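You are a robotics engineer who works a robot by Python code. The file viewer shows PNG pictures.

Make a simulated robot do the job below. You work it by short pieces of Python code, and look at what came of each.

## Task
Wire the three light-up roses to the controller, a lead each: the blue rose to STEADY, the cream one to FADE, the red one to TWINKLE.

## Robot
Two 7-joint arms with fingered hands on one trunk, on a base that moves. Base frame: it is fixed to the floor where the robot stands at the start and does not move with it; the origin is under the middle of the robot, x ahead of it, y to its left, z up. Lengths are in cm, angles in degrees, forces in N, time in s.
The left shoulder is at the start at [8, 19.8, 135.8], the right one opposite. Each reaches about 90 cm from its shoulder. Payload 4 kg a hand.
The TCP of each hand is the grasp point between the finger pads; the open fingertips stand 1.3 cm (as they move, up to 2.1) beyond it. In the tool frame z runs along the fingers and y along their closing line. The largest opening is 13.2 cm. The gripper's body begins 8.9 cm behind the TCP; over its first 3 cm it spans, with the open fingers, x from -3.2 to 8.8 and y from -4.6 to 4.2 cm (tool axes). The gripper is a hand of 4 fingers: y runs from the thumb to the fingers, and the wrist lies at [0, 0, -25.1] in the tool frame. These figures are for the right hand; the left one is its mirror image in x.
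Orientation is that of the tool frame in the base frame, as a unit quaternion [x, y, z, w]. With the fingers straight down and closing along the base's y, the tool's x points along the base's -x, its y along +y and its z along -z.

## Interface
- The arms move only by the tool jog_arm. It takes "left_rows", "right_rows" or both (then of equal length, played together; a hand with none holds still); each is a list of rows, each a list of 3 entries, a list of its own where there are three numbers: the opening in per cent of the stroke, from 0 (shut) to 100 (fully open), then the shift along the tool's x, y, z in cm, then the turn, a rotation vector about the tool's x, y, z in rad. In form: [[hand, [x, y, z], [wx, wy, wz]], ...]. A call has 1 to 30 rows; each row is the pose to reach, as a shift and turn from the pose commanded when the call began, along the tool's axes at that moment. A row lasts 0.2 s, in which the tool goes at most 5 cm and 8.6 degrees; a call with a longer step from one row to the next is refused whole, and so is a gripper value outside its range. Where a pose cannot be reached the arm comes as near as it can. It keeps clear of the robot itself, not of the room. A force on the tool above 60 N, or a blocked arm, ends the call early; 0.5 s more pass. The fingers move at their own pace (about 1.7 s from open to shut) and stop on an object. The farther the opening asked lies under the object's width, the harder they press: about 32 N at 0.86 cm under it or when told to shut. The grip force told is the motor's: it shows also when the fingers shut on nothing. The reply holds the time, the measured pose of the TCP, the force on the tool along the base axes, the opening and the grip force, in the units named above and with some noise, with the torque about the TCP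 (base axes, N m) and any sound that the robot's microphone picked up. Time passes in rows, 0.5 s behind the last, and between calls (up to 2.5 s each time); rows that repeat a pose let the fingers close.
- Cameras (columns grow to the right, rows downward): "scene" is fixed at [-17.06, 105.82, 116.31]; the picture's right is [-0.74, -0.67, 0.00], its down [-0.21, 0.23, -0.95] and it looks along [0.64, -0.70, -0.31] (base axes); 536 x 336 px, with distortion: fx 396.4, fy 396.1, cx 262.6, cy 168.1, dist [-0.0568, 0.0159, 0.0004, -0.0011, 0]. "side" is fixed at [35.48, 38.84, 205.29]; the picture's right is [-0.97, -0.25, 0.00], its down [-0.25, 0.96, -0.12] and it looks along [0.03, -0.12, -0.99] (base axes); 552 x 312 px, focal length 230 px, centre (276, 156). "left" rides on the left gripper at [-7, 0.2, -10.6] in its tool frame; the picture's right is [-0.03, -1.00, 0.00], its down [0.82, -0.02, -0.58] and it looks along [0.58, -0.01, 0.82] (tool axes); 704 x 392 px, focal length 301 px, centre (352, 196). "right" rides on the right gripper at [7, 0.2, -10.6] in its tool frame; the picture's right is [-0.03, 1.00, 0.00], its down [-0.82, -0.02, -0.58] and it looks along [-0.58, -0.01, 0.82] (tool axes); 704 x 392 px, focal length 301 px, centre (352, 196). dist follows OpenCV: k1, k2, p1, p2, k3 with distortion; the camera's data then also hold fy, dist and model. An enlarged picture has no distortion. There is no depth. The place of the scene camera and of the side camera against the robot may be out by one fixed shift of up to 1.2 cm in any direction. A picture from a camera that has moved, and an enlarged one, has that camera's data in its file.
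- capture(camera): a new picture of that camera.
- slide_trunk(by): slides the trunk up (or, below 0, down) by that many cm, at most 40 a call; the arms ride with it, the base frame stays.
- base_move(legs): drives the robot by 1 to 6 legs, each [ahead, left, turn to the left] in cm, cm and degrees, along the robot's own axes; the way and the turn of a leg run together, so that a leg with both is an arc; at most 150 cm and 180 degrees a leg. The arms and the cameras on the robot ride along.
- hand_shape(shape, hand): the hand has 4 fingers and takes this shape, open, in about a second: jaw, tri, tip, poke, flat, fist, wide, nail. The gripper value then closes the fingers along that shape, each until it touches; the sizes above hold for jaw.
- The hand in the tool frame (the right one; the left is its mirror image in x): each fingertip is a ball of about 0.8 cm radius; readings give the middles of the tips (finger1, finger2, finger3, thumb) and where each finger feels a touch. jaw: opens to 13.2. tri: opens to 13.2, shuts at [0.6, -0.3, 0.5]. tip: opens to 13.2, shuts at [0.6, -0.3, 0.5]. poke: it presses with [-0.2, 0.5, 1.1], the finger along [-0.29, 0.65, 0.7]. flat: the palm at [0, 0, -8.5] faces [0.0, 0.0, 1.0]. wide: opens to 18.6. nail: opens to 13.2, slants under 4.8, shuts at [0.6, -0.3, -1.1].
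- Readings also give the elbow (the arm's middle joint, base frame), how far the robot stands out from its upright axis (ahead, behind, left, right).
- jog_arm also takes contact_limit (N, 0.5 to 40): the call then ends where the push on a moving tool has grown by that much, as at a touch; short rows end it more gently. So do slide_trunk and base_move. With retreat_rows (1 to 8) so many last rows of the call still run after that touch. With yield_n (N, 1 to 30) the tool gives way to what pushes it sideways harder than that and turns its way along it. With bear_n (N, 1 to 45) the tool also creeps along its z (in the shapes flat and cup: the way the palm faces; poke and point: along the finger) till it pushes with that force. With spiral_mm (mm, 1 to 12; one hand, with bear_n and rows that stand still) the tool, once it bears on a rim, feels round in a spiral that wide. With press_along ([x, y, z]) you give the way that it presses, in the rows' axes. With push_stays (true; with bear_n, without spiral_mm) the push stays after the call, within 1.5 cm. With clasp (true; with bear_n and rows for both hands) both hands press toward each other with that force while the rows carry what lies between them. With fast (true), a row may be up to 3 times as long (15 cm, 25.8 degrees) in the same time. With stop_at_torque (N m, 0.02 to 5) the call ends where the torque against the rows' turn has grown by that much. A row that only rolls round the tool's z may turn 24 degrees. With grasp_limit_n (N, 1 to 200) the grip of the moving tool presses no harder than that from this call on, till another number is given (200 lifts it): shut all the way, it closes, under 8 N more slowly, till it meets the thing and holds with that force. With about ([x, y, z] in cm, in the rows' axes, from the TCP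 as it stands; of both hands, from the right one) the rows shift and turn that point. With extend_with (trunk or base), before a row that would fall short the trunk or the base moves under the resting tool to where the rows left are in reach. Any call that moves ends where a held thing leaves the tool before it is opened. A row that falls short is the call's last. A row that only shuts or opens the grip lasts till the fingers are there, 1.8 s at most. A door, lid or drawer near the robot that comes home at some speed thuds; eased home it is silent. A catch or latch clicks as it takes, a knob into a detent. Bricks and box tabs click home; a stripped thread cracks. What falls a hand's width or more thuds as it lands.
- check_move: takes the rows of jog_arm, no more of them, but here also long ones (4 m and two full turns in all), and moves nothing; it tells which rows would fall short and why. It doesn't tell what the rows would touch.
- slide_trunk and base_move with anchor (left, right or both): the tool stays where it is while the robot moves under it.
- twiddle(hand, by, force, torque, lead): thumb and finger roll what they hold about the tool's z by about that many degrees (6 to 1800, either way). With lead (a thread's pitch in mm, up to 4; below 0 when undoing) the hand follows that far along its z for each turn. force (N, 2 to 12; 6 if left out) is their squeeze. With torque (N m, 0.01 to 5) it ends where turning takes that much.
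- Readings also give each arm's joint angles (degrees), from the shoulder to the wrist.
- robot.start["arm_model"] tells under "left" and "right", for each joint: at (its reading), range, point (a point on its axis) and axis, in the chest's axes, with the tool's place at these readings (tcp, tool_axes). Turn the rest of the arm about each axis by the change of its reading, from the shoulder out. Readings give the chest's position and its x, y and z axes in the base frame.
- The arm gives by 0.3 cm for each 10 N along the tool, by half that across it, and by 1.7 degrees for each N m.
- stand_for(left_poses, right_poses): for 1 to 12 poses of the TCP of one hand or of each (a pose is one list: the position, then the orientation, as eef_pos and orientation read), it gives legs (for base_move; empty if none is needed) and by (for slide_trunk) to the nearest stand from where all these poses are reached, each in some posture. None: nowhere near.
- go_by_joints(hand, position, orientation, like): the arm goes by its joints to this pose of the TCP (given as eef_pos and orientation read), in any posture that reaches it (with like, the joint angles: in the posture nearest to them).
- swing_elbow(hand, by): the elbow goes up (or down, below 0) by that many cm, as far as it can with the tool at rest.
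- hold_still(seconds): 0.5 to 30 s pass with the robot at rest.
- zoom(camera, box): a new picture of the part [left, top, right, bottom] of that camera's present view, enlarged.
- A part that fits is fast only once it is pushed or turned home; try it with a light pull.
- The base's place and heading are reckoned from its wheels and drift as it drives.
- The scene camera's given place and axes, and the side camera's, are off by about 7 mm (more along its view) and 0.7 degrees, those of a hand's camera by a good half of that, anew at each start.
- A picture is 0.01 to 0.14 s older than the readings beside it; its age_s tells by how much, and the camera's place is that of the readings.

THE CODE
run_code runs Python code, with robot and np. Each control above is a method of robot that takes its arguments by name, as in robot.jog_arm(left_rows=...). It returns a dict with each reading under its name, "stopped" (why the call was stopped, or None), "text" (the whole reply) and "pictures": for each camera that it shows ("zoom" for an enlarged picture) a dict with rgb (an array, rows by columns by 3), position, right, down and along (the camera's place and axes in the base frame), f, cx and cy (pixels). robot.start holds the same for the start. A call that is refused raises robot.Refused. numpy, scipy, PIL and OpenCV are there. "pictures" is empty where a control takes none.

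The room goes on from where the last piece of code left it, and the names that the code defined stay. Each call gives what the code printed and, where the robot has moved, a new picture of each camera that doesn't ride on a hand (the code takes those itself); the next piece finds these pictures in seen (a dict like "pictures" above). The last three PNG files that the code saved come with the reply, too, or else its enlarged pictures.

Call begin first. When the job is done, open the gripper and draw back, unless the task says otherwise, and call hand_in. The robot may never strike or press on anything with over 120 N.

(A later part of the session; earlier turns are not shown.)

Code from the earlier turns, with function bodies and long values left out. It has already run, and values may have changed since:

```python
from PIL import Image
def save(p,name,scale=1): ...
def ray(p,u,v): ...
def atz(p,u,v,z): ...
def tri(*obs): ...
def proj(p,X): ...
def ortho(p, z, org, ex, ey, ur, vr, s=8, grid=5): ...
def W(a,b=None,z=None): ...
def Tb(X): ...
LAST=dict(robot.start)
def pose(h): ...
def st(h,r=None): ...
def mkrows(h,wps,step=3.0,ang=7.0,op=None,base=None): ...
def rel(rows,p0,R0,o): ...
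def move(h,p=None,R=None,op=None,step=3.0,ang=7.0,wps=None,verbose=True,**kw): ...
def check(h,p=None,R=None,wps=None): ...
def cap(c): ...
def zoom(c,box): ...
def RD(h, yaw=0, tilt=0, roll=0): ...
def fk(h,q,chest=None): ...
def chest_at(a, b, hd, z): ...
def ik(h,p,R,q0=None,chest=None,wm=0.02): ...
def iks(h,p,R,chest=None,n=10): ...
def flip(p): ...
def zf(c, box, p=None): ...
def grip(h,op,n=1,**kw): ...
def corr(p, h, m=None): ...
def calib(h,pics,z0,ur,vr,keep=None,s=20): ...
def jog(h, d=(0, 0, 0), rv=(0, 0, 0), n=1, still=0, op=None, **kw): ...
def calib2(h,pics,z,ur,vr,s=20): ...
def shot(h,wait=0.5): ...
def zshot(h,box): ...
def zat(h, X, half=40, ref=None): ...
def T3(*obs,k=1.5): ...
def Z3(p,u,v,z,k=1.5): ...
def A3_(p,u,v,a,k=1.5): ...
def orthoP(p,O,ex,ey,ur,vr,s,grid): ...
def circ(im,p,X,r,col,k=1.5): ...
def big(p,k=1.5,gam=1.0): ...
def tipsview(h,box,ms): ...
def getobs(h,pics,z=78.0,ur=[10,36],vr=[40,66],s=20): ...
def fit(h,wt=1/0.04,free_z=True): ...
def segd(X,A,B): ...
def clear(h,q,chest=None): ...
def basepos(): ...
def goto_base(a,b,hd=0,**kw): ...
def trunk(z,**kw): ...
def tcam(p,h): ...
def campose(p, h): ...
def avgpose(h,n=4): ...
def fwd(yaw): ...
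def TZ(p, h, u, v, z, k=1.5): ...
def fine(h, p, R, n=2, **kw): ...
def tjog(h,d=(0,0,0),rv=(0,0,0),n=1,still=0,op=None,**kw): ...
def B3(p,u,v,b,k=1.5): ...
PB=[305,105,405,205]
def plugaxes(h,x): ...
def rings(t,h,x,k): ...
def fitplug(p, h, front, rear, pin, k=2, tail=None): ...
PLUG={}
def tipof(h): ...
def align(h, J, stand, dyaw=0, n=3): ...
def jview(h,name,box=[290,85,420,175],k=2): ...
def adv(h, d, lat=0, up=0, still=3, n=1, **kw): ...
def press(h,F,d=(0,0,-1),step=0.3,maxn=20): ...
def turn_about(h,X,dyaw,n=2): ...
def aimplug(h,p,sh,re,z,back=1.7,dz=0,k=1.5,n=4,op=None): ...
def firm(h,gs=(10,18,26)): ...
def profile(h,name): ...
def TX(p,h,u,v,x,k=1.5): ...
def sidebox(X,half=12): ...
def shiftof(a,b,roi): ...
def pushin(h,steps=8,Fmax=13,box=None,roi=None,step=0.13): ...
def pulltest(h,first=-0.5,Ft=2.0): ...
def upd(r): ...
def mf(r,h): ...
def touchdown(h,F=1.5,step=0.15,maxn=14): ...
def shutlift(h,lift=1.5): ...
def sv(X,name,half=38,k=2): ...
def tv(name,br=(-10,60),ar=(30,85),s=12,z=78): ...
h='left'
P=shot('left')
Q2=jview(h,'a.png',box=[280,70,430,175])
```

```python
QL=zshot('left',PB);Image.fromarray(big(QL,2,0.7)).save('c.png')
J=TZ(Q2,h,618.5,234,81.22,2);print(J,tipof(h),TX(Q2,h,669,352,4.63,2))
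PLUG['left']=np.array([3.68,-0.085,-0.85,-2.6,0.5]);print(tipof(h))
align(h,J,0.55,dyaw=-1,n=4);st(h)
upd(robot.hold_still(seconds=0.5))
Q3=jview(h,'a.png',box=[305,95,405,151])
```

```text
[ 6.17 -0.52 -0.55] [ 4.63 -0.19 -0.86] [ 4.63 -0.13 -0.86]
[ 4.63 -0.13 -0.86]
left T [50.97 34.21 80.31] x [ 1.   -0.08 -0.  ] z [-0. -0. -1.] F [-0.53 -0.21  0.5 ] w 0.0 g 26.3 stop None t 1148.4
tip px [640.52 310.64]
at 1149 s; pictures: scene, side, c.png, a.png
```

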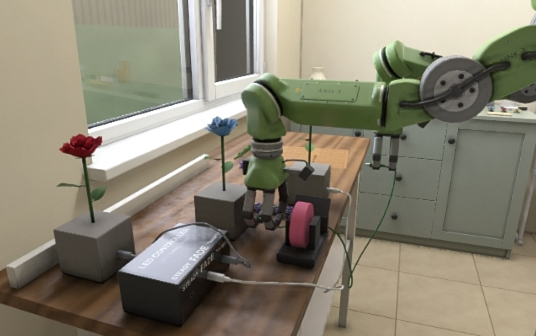

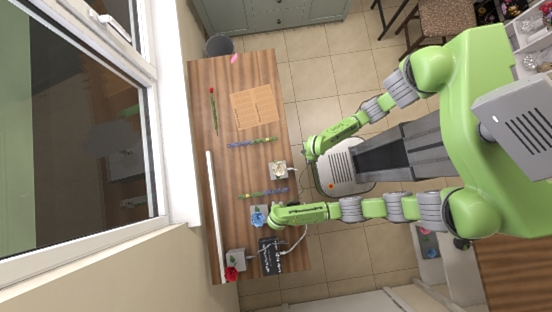

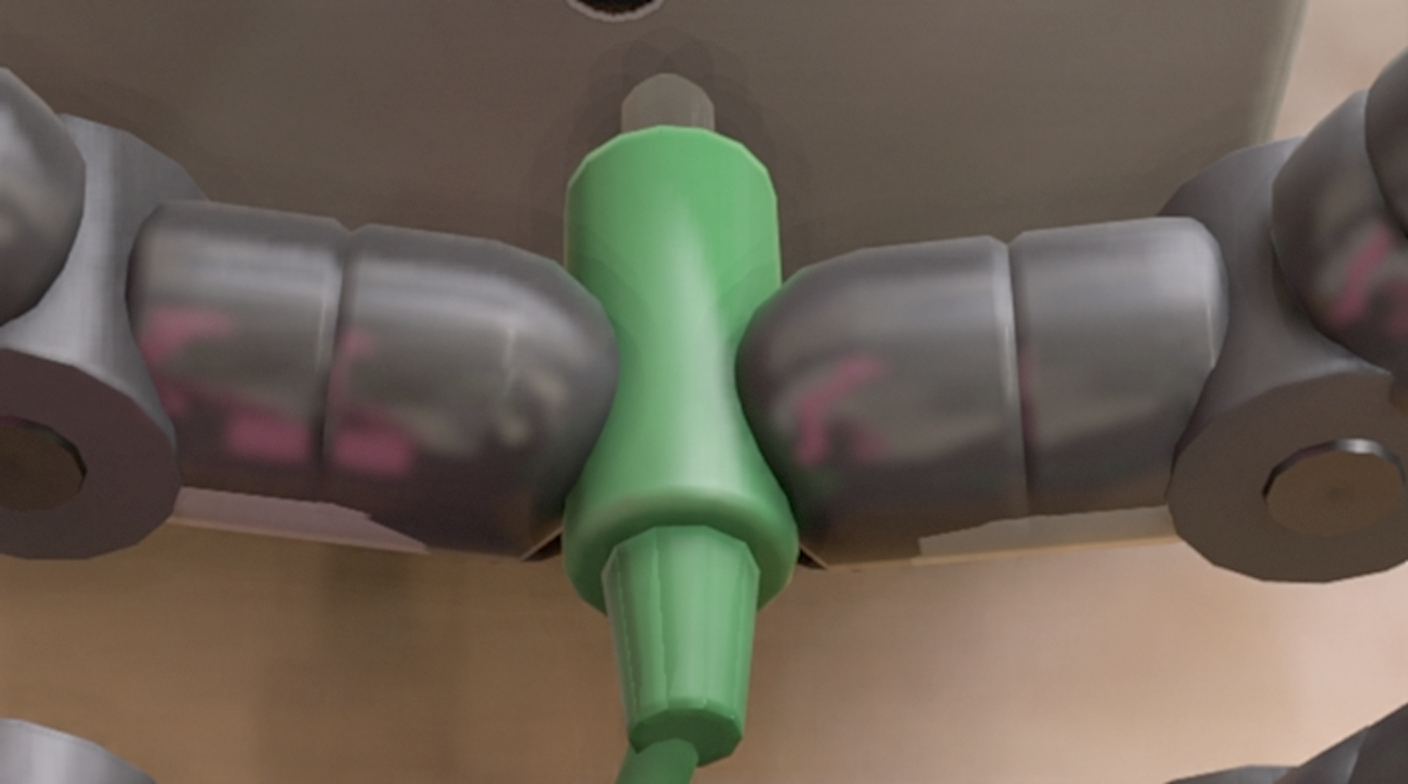

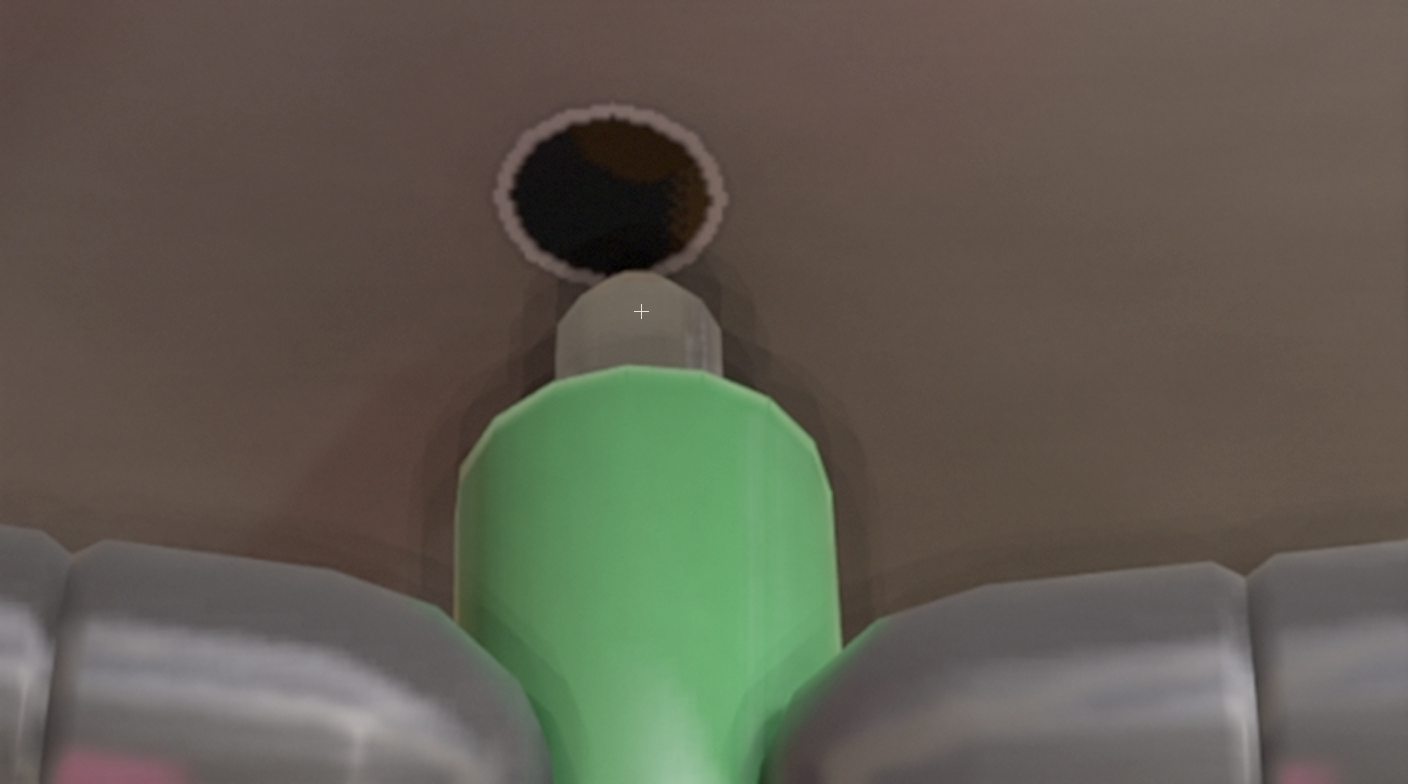

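```python
adv(h,0.25,0.08,0.02)
for i in range(6):
    F=adv(h,0.15)
    if F[0]<-1.8: break
Q3=jview(h,'a.png',box=[305,95,405,151])
```

```text
T [51.25 34.31 80.27] F [ 0.09  0.38 -0.11] g 25.8  
T [51.35 34.4  80.23] F [ 0.17  0.12 -0.22] g 25.7  
T [51.61 34.25 80.27] F [-0.91 -0.21  0.69] g 26.5  
T [51.74 34.34 80.34] F [-3.2  -0.5   0.84] g 26.1  
tip px [640.52 310.64]
at 1153 s; pictures: scene, side, a.png
```

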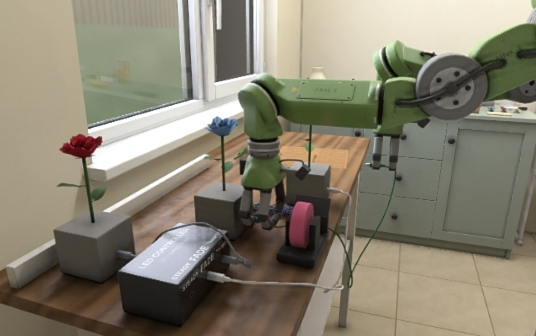

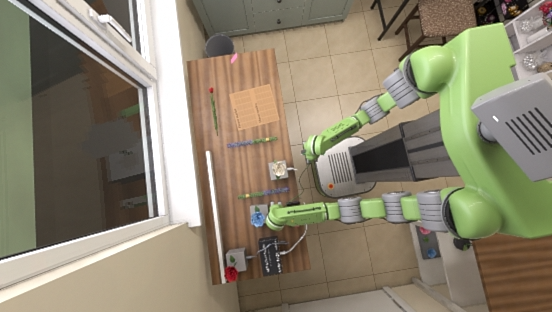

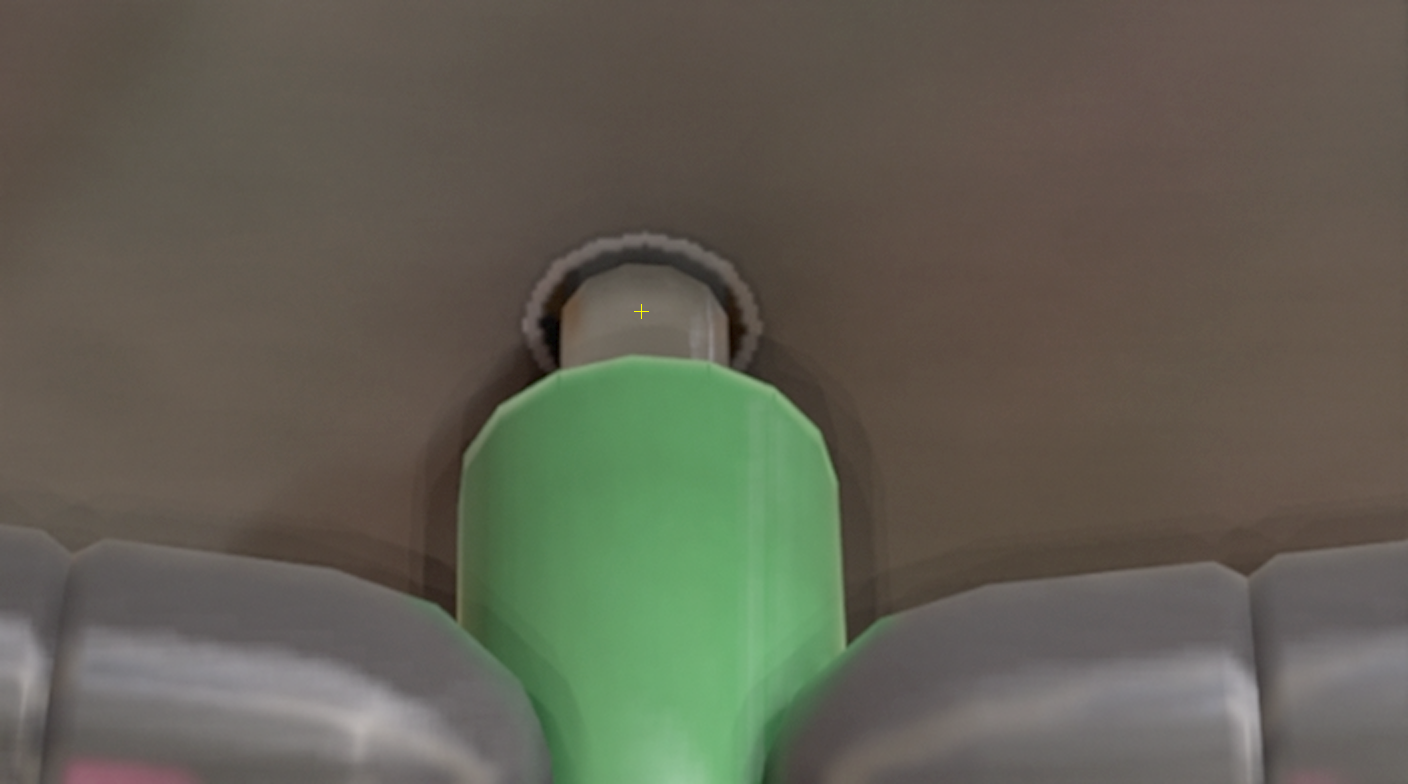

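```python
pushin(h,12,12.5)
Q3=jview(h,'a.png',box=[305,95,405,151])
sv((54,34,92),'c.png',half=60);
```

```text
T [51.86 34.23 80.27] F [-4.   -0.02  1.28] g 26.0  
T [51.81 34.23 80.37] F [-4.5  -0.38  0.47] g 26.2  
T [51.87 34.24 80.15] F [-5.78 -0.47  1.31] g 26.0  
T [52.1  34.34 80.38] F [-8.11 -0.58  0.67] g 25.8  
T [52.16 34.36 80.4 ] F [-9.1  -0.43  0.61] g 26.4  
T [52.08 34.16 80.34] F [-10.38   0.17   1.88] g 26.1  
T [52.12 34.16 80.35] F [-11.86  -0.43   1.96] g 26.6  
T [52.45 34.22 80.36] F [-9.08 -0.42  1.9 ] g 26.6  ['heard: snap']
T [52.4  34.19 80.37] F [-9.41 -0.12  0.92] g 25.8  
T [52.42 34.2  80.37] F [-12.45   0.22   1.69] g 26.0  
T [52.63 34.25 80.4 ] F [-13.36   0.53   2.35] g 25.7  
tip px [640.52 310.64]
at 1162 s; pictures: scene, side, a.png, c.png
```

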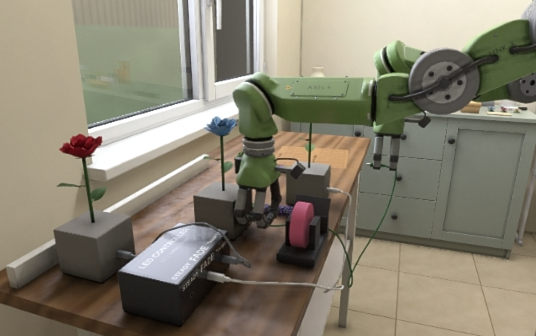

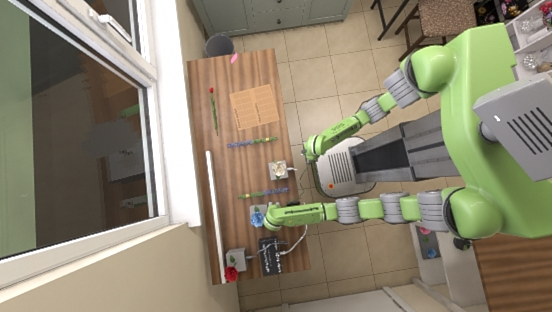

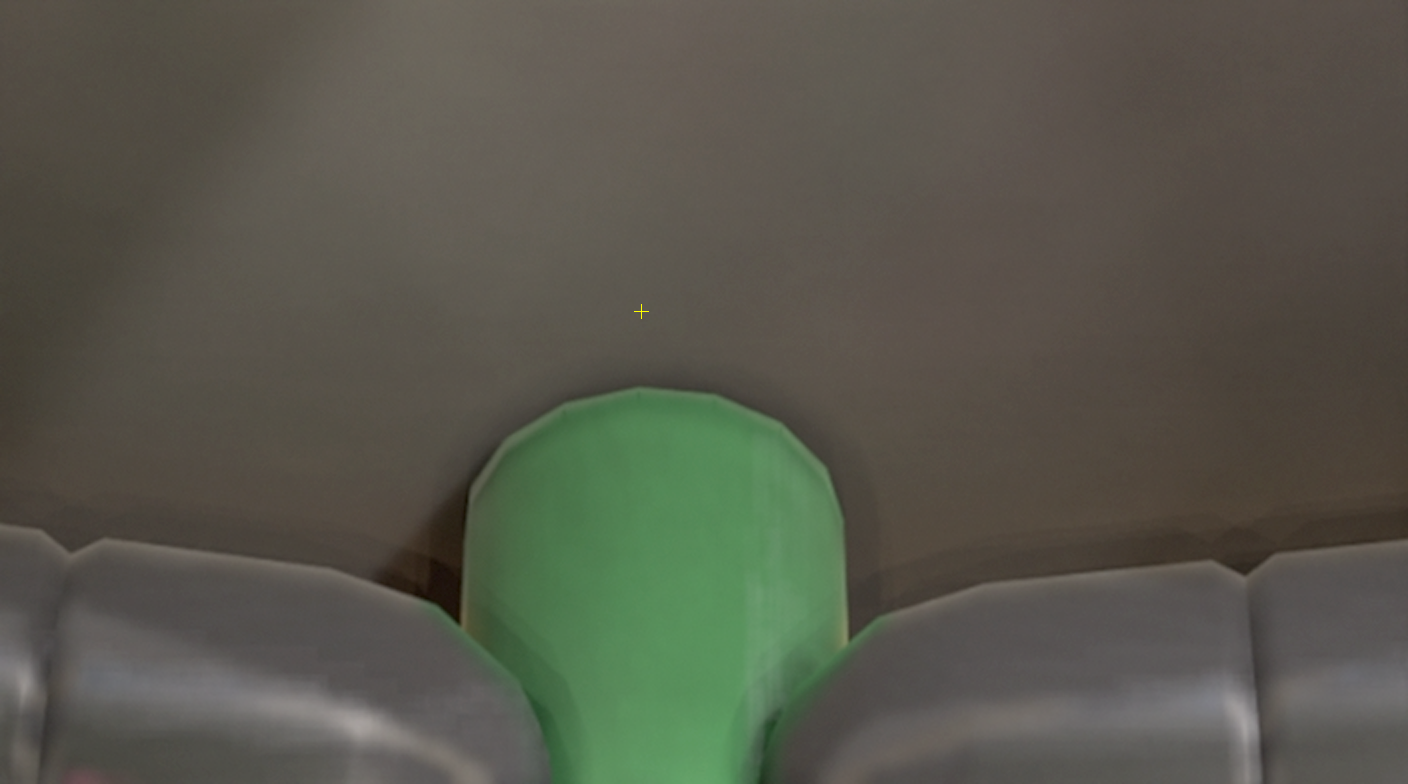

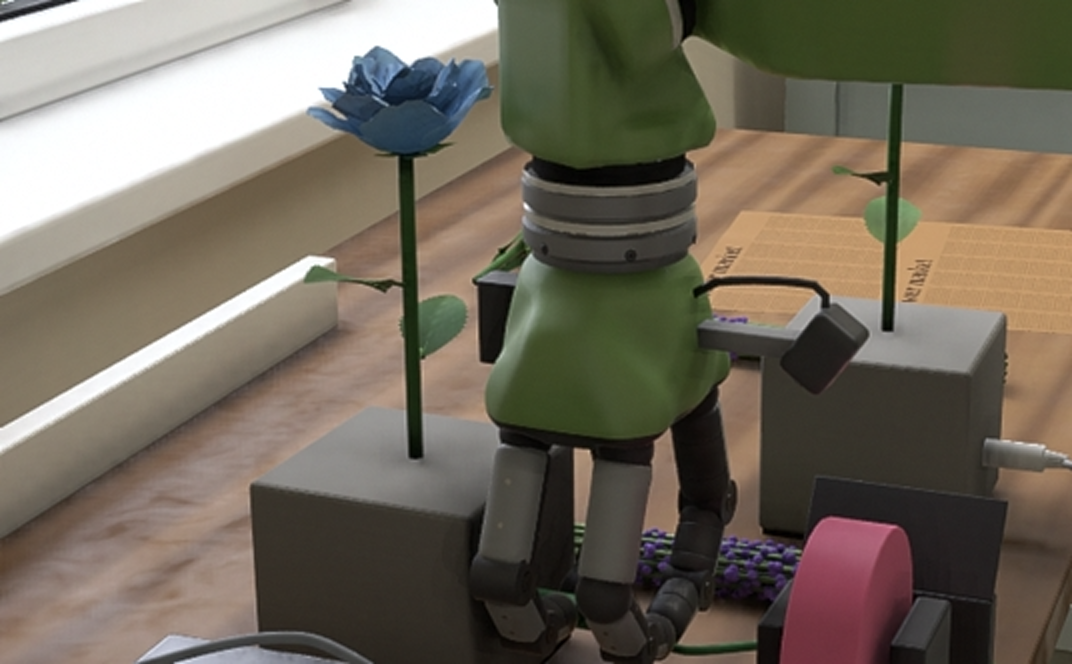

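```python
pulltest(h)
r=grip(h,22,n=4);print(mf(r,h))
r=jog(h,(-0.8,0,2.5),n=4,contact_limit=4);print(r['stopped'])
r=jog(h,(-1.8,0,2),n=3,contact_limit=4);print(r['stopped'])
r=jog(h,(0,0,8),n=5,contact_limit=4);print(r['stopped'])
r=jog(h,(-5,0,2),n=3,contact_limit=4);print(r['stopped']);st(h)
P=shot(h);Image.fromarray(big(P)).save('c.png')
sv((50,34,82),'b.png',half=35);
```

```text
T [52.57 34.25 80.45] F [-3.02 -0.57 -0.42] g 26.1  
T [52.62 34.2  80.57] F [-0.26  0.21 -0.34] g 25.9  
T [52.59 34.2  80.58] F [ 2.72 -0.21 -1.48] g 26.4  
T [52.59 34.2  80.58] F [ 1.01  0.03 -0.61] g 25.6  
T [52.61 34.2  80.56] F [-1.67  0.15 -0.49] g 26.0  
[-0.88 -0.35  0.09]
None
None
None
None
left T [44.96 34.2  95.04] x [ 1.   -0.08 -0.  ] z [-0. -0. -1.] F [-0.24  0.97 -0.5 ] w 2.98 g 0.0 stop None t 1178.2
at 1179 s; pictures: scene, side, c.png, b.png
```

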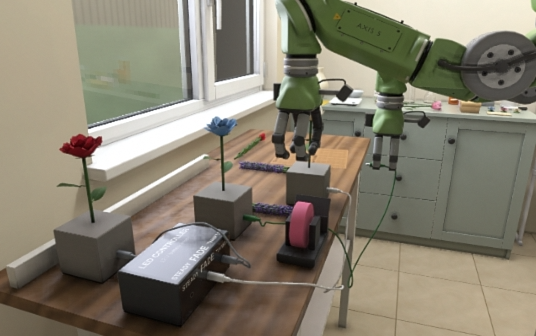

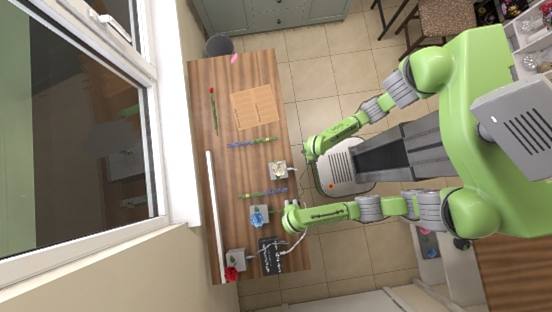

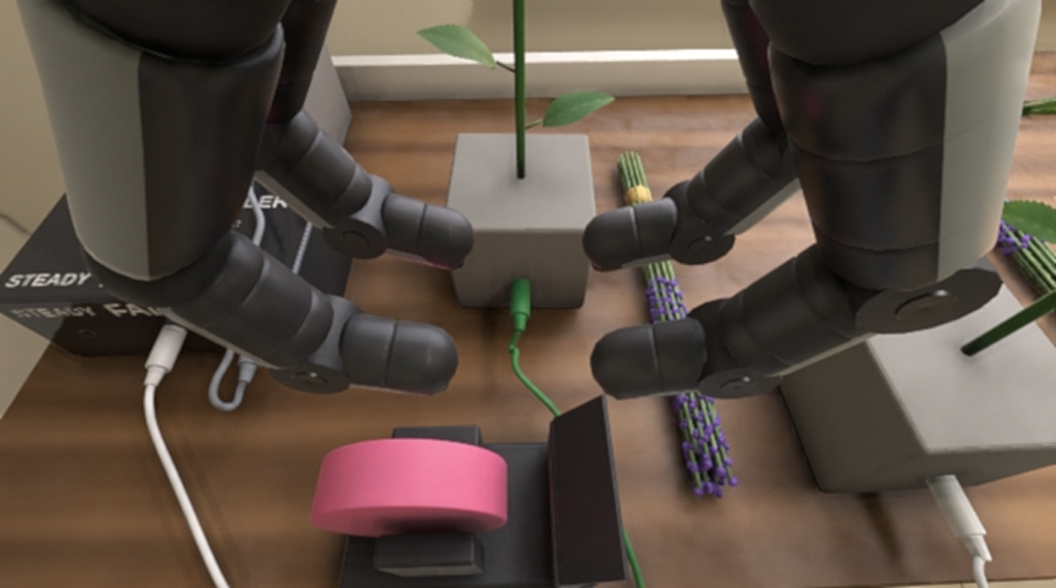

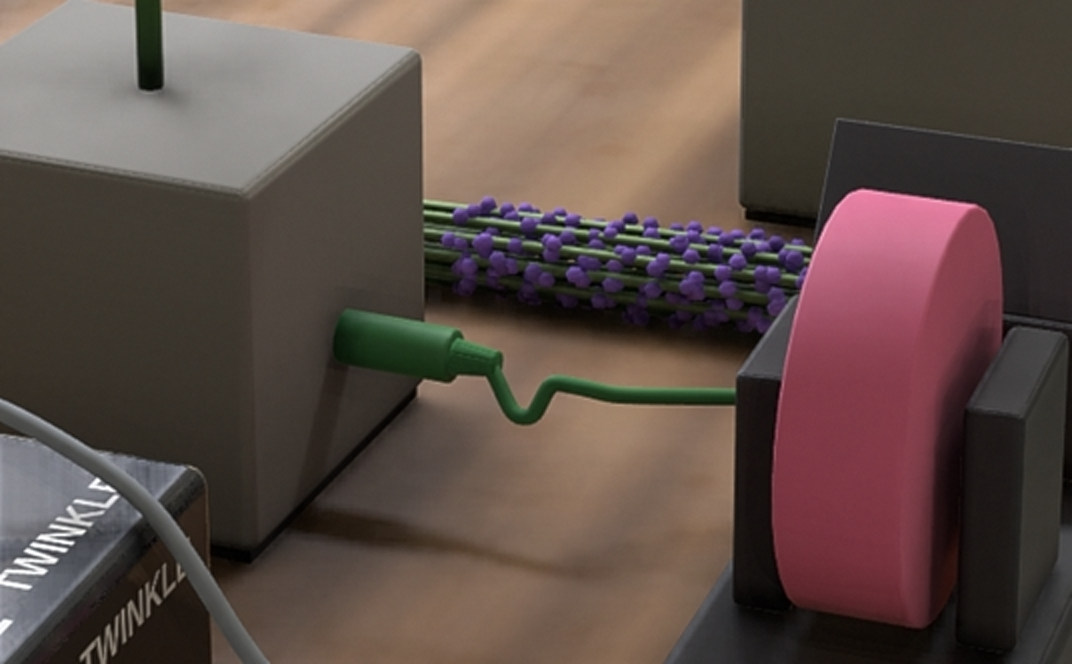

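```python
b0=basepos()[1]
wl=[(W(43,44,100),RD('left',0,20)),(W(42,b0+38,106),RD('left',0,35))]
t=check('left',wps=wl);print(t)
r=move('left',wps=wl,step=2.5,ang=6)
upd(robot.hand_shape(shape='jaw',hand='left'));grip('left',2,n=2)
r=move('right',W(31,b0-2,90),RD('right'),step=2)
if not r['stopped']:
    goto_base(-6,47,0)
st('left');st('right');print(LAST['chest position'])
P=shot('right');Image.fromarray(big(P)).save('c.png')
```

```text
every row is in reach
left fingertips at the last pose, as now bent (base frame): [[16.3, 63.4, 105.9], [19.0, 64.5, 108.0], [17.2, 68.8, 108.0], [14.4, 67.6, 105.9]]
left T [ 42.14  54.04 106.04] x [ 0.82 -0.    0.57] z [ 0.57 -0.   -0.82] F [ 0.58  0.08 -0.7 ] w 2.98 g 0.1 stop None t 1181.3
right T [30.97 14.24 90.29] x [-1.    0.   -0.01] z [ 0.01 -0.   -1.  ] F [ 0.91 -0.17  0.1 ] w 0.0 g 26.2 stop None t 1188.7
base [-6.14 47.81  0.3 ] None
left T [ 41.91  85.33 106.04] x [ 0.82 -0.01  0.58] z [ 0.58 -0.   -0.82] F [ 0.01 -0.22  0.2 ] w 0.11 g 0.1 stop None t 1191.6
right T [30.62 45.76 90.22] x [-1.    0.01 -0.  ] z [ 0. -0. -1.] F [ 0.2 -0.3  1.1] w 0.0 g 27.0 stop None t 1191.6
[-24.16, 41.83, 133.74]
at 1192 s; pictures: scene, side, c.png
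```

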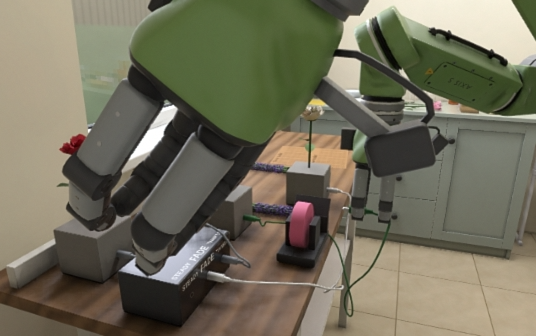

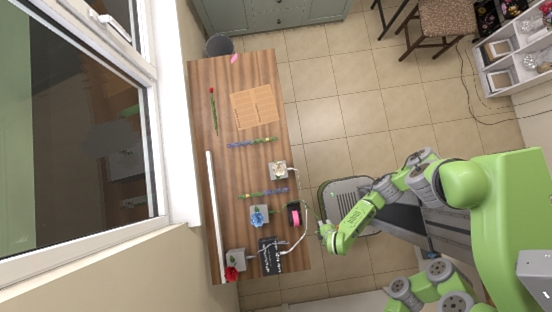

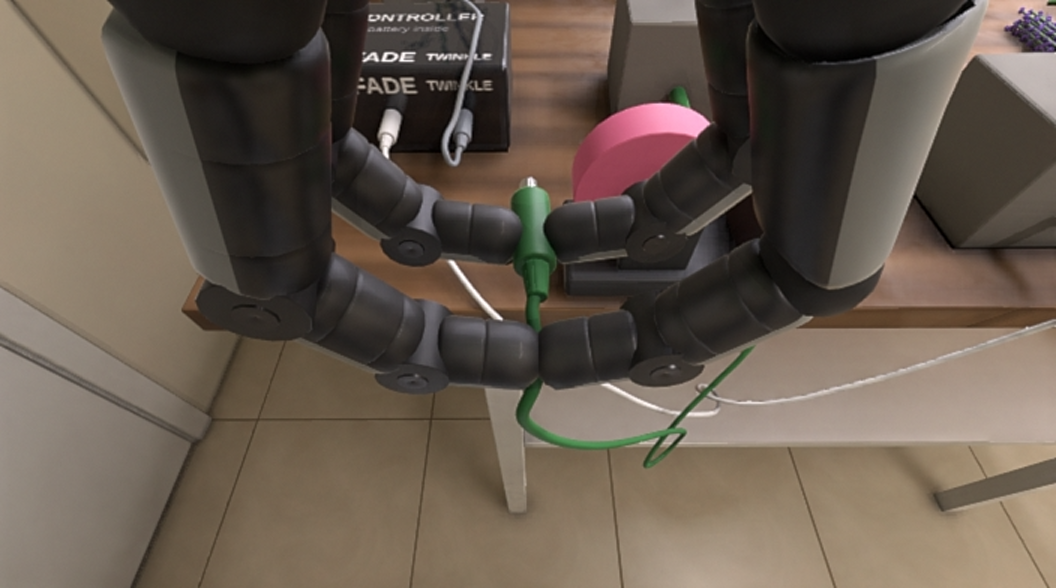

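```python
h='right'
print(check(h,W(32,61,89),RD(h)))
r=move(h,W(32,61,89),RD(h),step=1.5,contact_limit=3)
if not r['stopped']:
    goto_base(5,50,0.3,anchor='right')
    trunk(136,anchor='right')
    r=move(h,W(41,61.3,86),RD(h),step=1,contact_limit=3)
st('left');print(LAST['chest position'])
P=shot('right');Image.fromarray(big(P)).save('c.png')
```

```text
every row is in reach
right fingertips at the last pose, as now bent (base frame): [[3.5, 68.4, 90.1], [6.6, 70.3, 90.3], [7.5, 68.4, 90.3], [3.9, 67.3, 90.1]]
right T [32.12 60.99 89.09] x [-1. -0.  0.] z [ 0.  0. -1.] F [ 0.5  -0.11 -0.2 ] w 0.0 g 25.9 stop None t 1198.9
base [ 5.31 50.08  0.4 ] None
chest 135.65 None
right T [40.94 61.23 86.03] x [-1. -0.  0.] z [-0. -0. -1.] F [-0.11  0.26  0.6 ] w 0.0 g 26.2 stop None t 1207.5
left T [ 53.23  87.55 108.59] x [ 0.81 -0.01  0.58] z [ 0.58 -0.   -0.81] F [-0.03  0.45  0.7 ] w 0.11 g 0.0 stop None t 1207.5
[-14.73, 48.25, 135.64]
at 1208 s; pictures: scene, side, c.png
```

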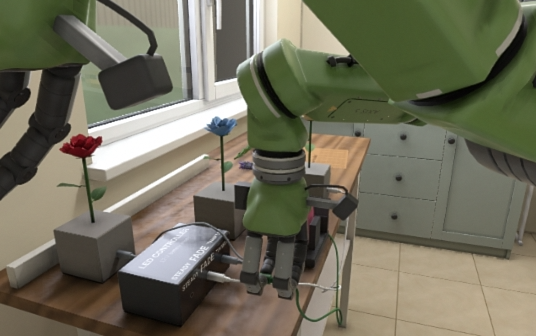

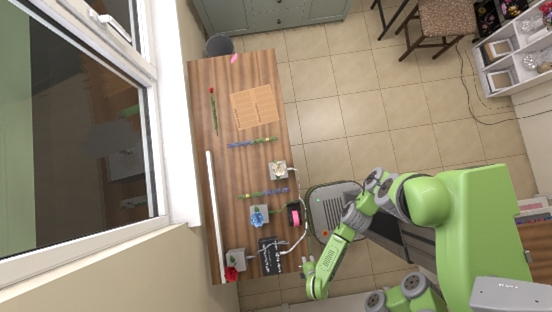

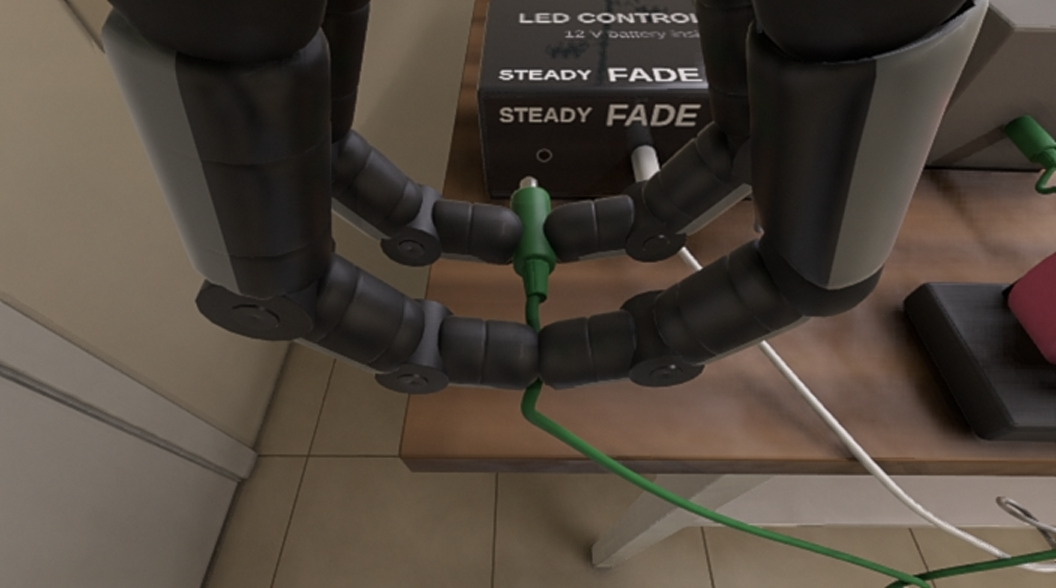

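```python
Jt=Z3(P,544,155,81.2);print(Jt)
r=move(h,W(44,Jt[1]+0.2,80.8),RD(h,-1.5),step=1,contact_limit=3)
wl=[(W(56,84,98),RD('left',45,0)),(W(58,74,95),RD('left',90,-40))]
t=check('left',wps=wl);print(t)
if t.startswith('every'): move('left',wps=wl,step=2.5,ang=6)
P=shot(h);Image.fromarray(big(P)).save('c.png')
Q1=zshot(h,[230,20,480,160]);Image.fromarray(big(Q1,1.5,0.6)).save('b.png')
sv((40,45,76),'a.png',half=60);
```

```text
[53.77 60.32 81.2 ]
right T [44.11 60.58 80.91] x [-1.    0.03 -0.  ] z [ 0.    0.01 -1.  ] F [-0.18  0.08  0.3 ] w 0.0 g 25.6 stop None t 1210.9
every row is in reach
left fingertips at the last pose, as now bent (base frame): [[25.8, 89.5, 95.7], [24.7, 92.1, 93.5], [22.9, 91.4, 93.5], [24.1, 88.7, 95.8]]
left T [57.84 73.95 94.87] x [ 0.    0.77 -0.64] z [-0.   -0.64 -0.77] F [ 0.16  0.37 -0.7 ] w 0.11 g 0.2 stop None t 1216.0
Traceback (most recent call last):
  File "code190", line 8, in <module>
    sv((40,45,76),'a.png',half=60);
    ~~^^^^^^^^^^^^^^^^^^^^^^^^^^^^
  File "code123", line 6, in sv
    S=cap('scene');u,v=proj(S,W(*X));hw=half*536/336;Q=zoom('scene',[u-hw,v-half,u+hw,v+half]);Image.fromarray(big(Q,k)).save(name);return Q
                                                       ~~~~^^^^^^^^^^^^^^^^^^^^^^^^^^^^^^^^^^^
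  File "code6", line 51, in zoom
    def zoom(c,box): return robot.zoom(camera=c,box=[float(b) for b in box])['pictures']['zoom']
                            ~~~~~~~~~~^^^^^^^^^^^^^^^^^^^^^^^^^^^^^^^^^^^^^^
Refused: 339.99287661335694 is not a number from 0 to 336
at 1217 s; pictures: scene, side, c.png, b.png
```

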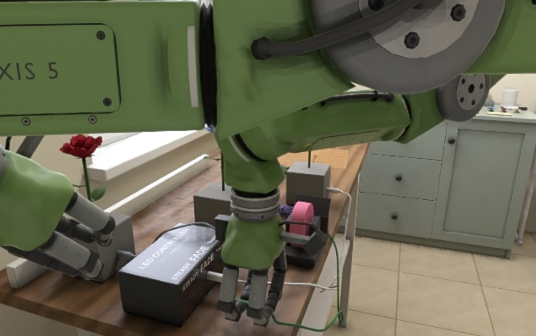

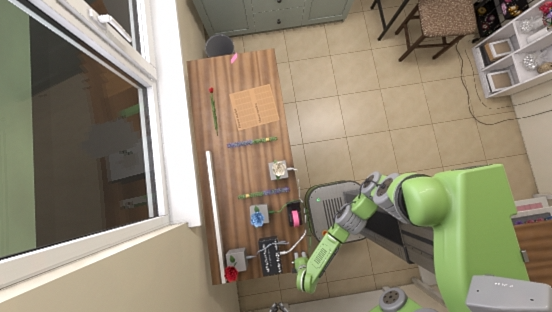

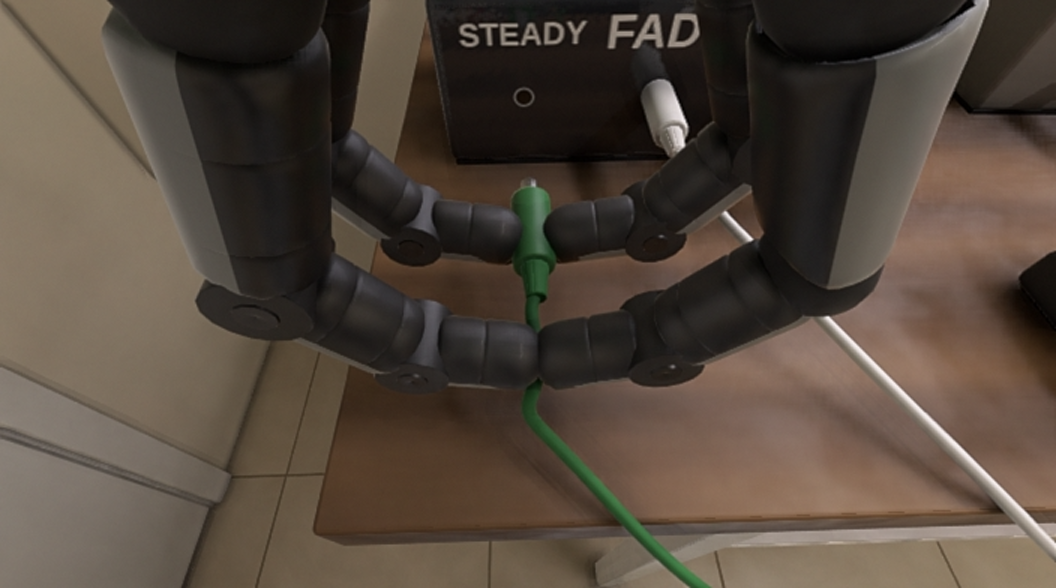

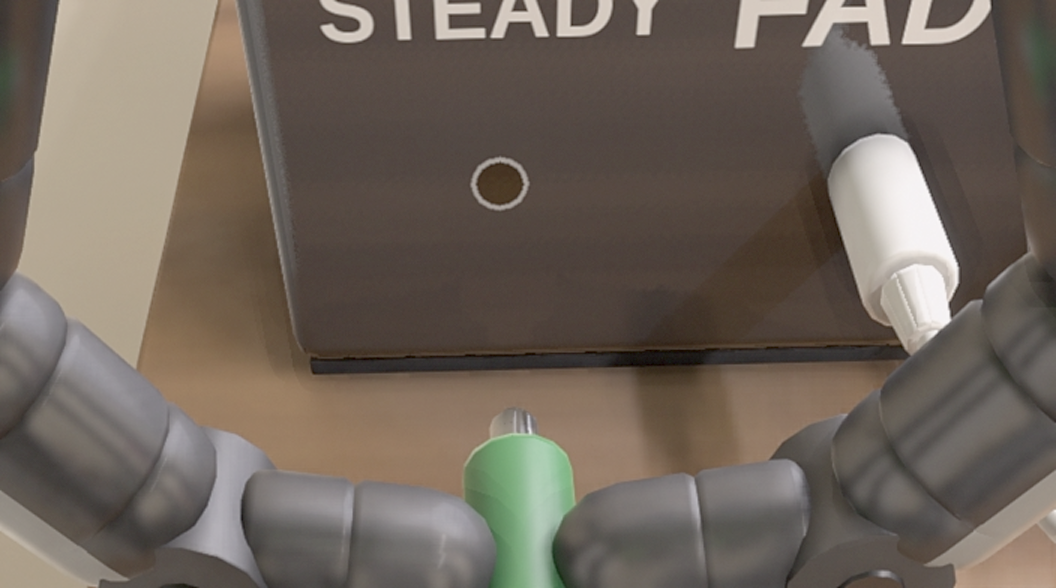

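```python
J=TZ(Q1,h,499.5,183.5,81.2);A=TZ(Q1,h,314,374,78);B=TZ(Q1,h,890,360,78);print(J,A,B,np.degrees(np.arctan2(*(B-A)[[0,1]])))
Jt=Z3(Q1,499.5,183.5,81.2);print(Jt)
tg=W(Jt[0]+6.5,Jt[1]-2,88.6)
q,e,m=ik('left',tg,RD('left',90,-40));print(clear('left',q),e,m)
move('left',W(Jt[0]+6.5,Jt[1]+3,92),RD('left',90,-40),step=2)
move('left',tg,RD('left',90,-40),step=1,contact_limit=5)
press('left',18)
PL=shot('left');Image.fromarray(big(PL)).save('a.png')
Q1=zshot(h,[230,20,480,160]);Image.fromarray(big(Q1,1.5,0.6)).save('b.png')
```

```text
[-9.99  0.09 -0.26] [-9.92  3.13  2.94] [-10.01  -6.21   2.94] -179.43349235610856
[54.15 60.28 81.2 ]
{'cream': np.float64(40.0), 'blue': np.float64(18.0), 'red': np.float64(7.0)} 1.2130428500273148e-10 29.99999993749826
left T [60.92 63.29 92.21] x [-0.    0.76 -0.65] z [ 0.   -0.65 -0.76] F [ 0.14  0.59 -0.5 ] w 0.11 g 0.0 stop None t 1218.3
left T [60.69 58.14 88.69] x [-0.    0.76 -0.65] z [ 0.   -0.65 -0.76] F [0.05 0.63 0.1 ] w 0.11 g 0.1 stop None t 1221.3
  press [60.5  58.35 88.24] [ 0.09  0.1  -0.09] 
  press [60.67 58.13 87.98] [-0.09  0.03  0.19] 
  press [60.6  58.25 87.68] [0.2  0.1  0.13] 
  press [60.75 58.14 87.6 ] [-0.43 -0.59  4.27] 
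  press [60.79 58.11 87.56] [-0.41 -1.1   9.37] 
  press [60.77 58.16 87.55] [-3.86 -0.96 15.87] 
  press [60.71 58.16 87.55] [-4.2  -0.93 20.17]
at 1228 s; pictures: scene, side, a.png, b.png
```

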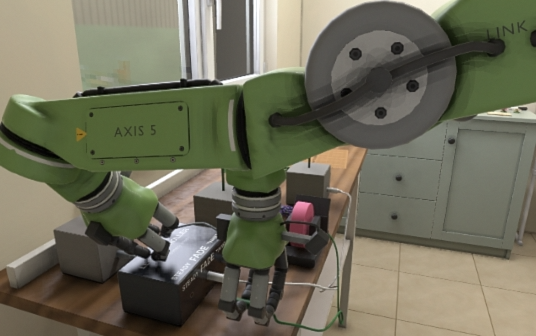

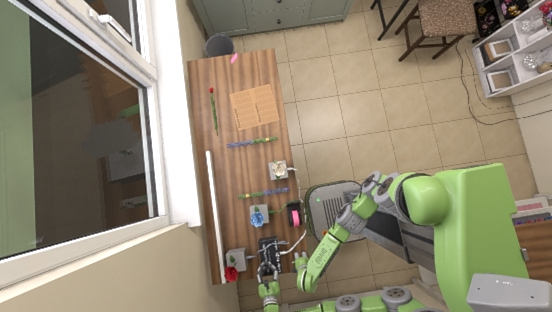

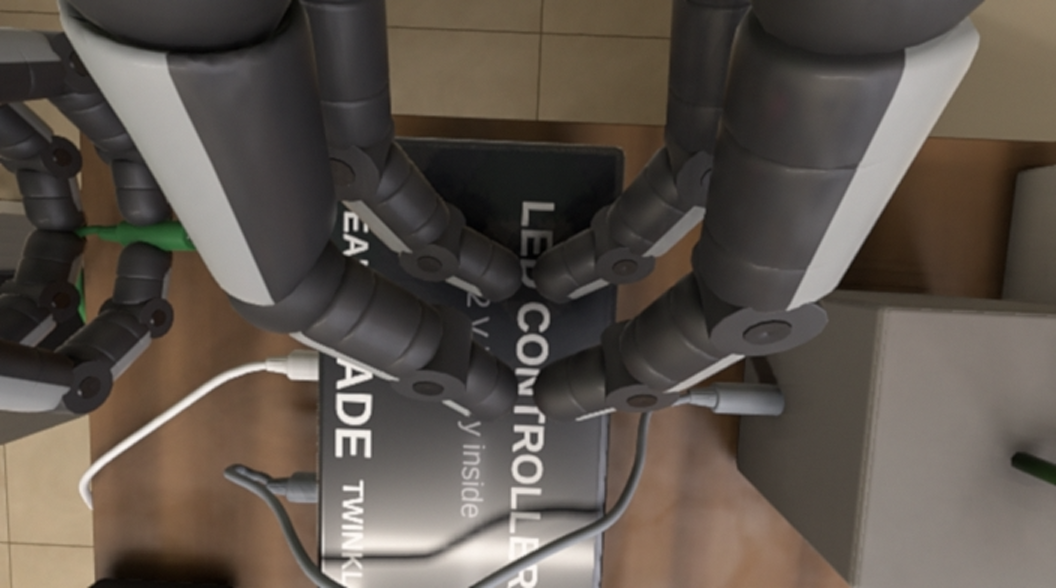

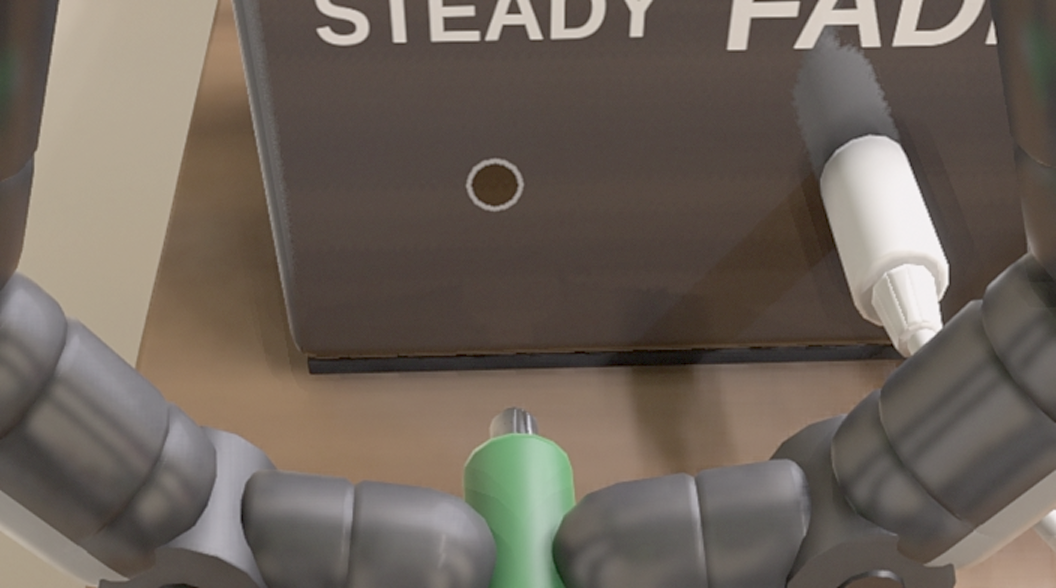

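```python
Jt=Z3(Q1,495,184.5,81.2);print(Jt)
r=move(h,W(Jt[0]-4.52-1.5,Jt[1]+0.1,80.6),RD(h,-2.0),step=0.5,contact_limit=3)
upd(robot.hold_still(seconds=0.5));print(mf(LAST,h))
Q2=jview(h,'a.png',box=[280,70,430,175])
P=shot(h,0);Image.fromarray(big(P)).save('c.png')
```

```text
[54.02 60.34 81.2 ]
right T [48.26 60.52 80.67] x [-1.    0.03  0.  ] z [-0.  0. -1.] F [-0.74  0.32  0.2 ] w 0.0 g 25.3 stop None t 1231.3
[-0.08  0.19 -0.15]
tip px [672.2  373.92]
at 1232 s; pictures: scene, side, a.png, c.png
```

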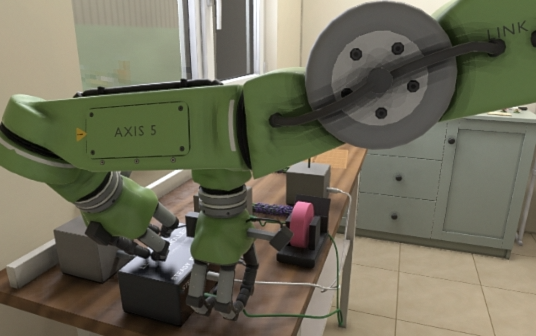

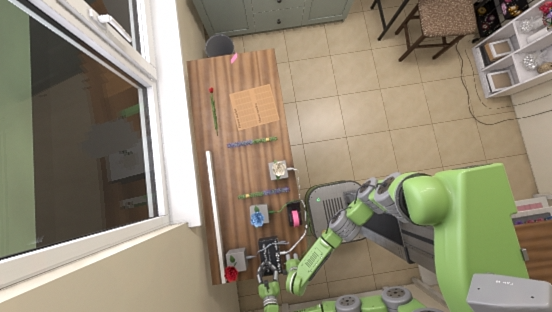

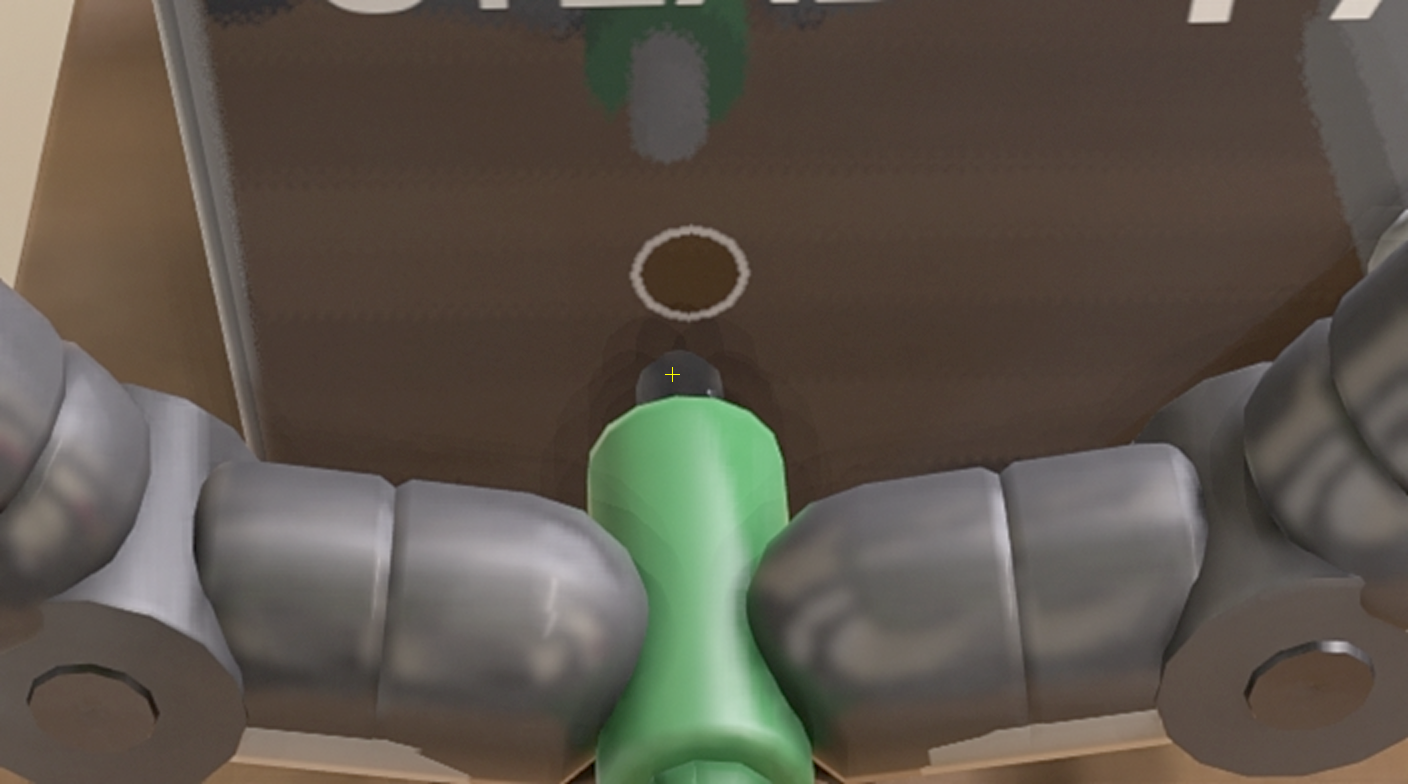

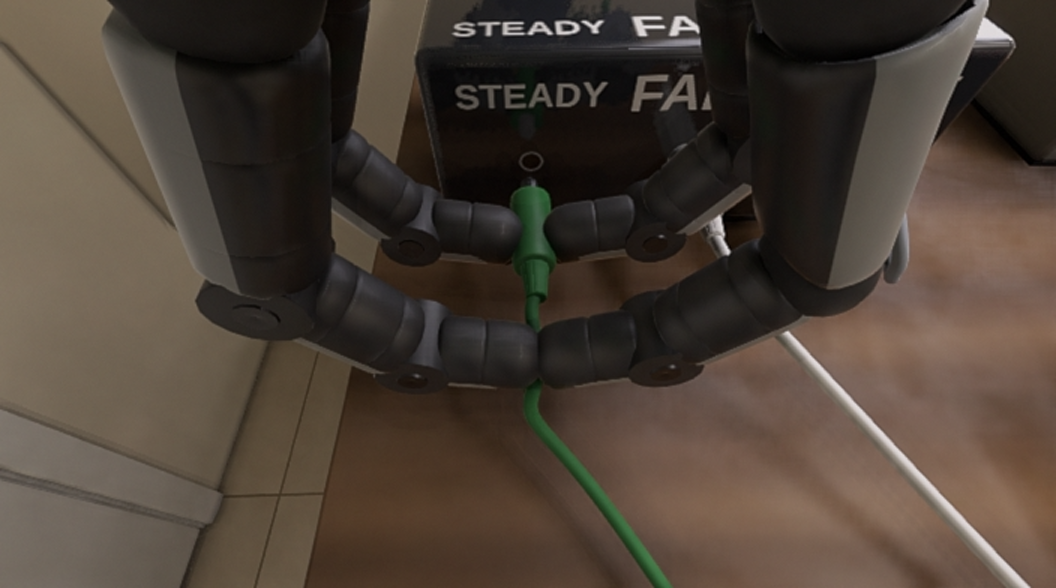

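```python
adv(h,0.9,-0.14,-0.15,n=3)
Q3=jview(h,'a.png',box=[305,95,405,151])
```

```text
T [49.05 60.42 80.57] F [ 0.28 -0.04 -0.12] g 25.8  
tip px [645.56 352.24]
at 1233 s; pictures: scene, side, a.png
```

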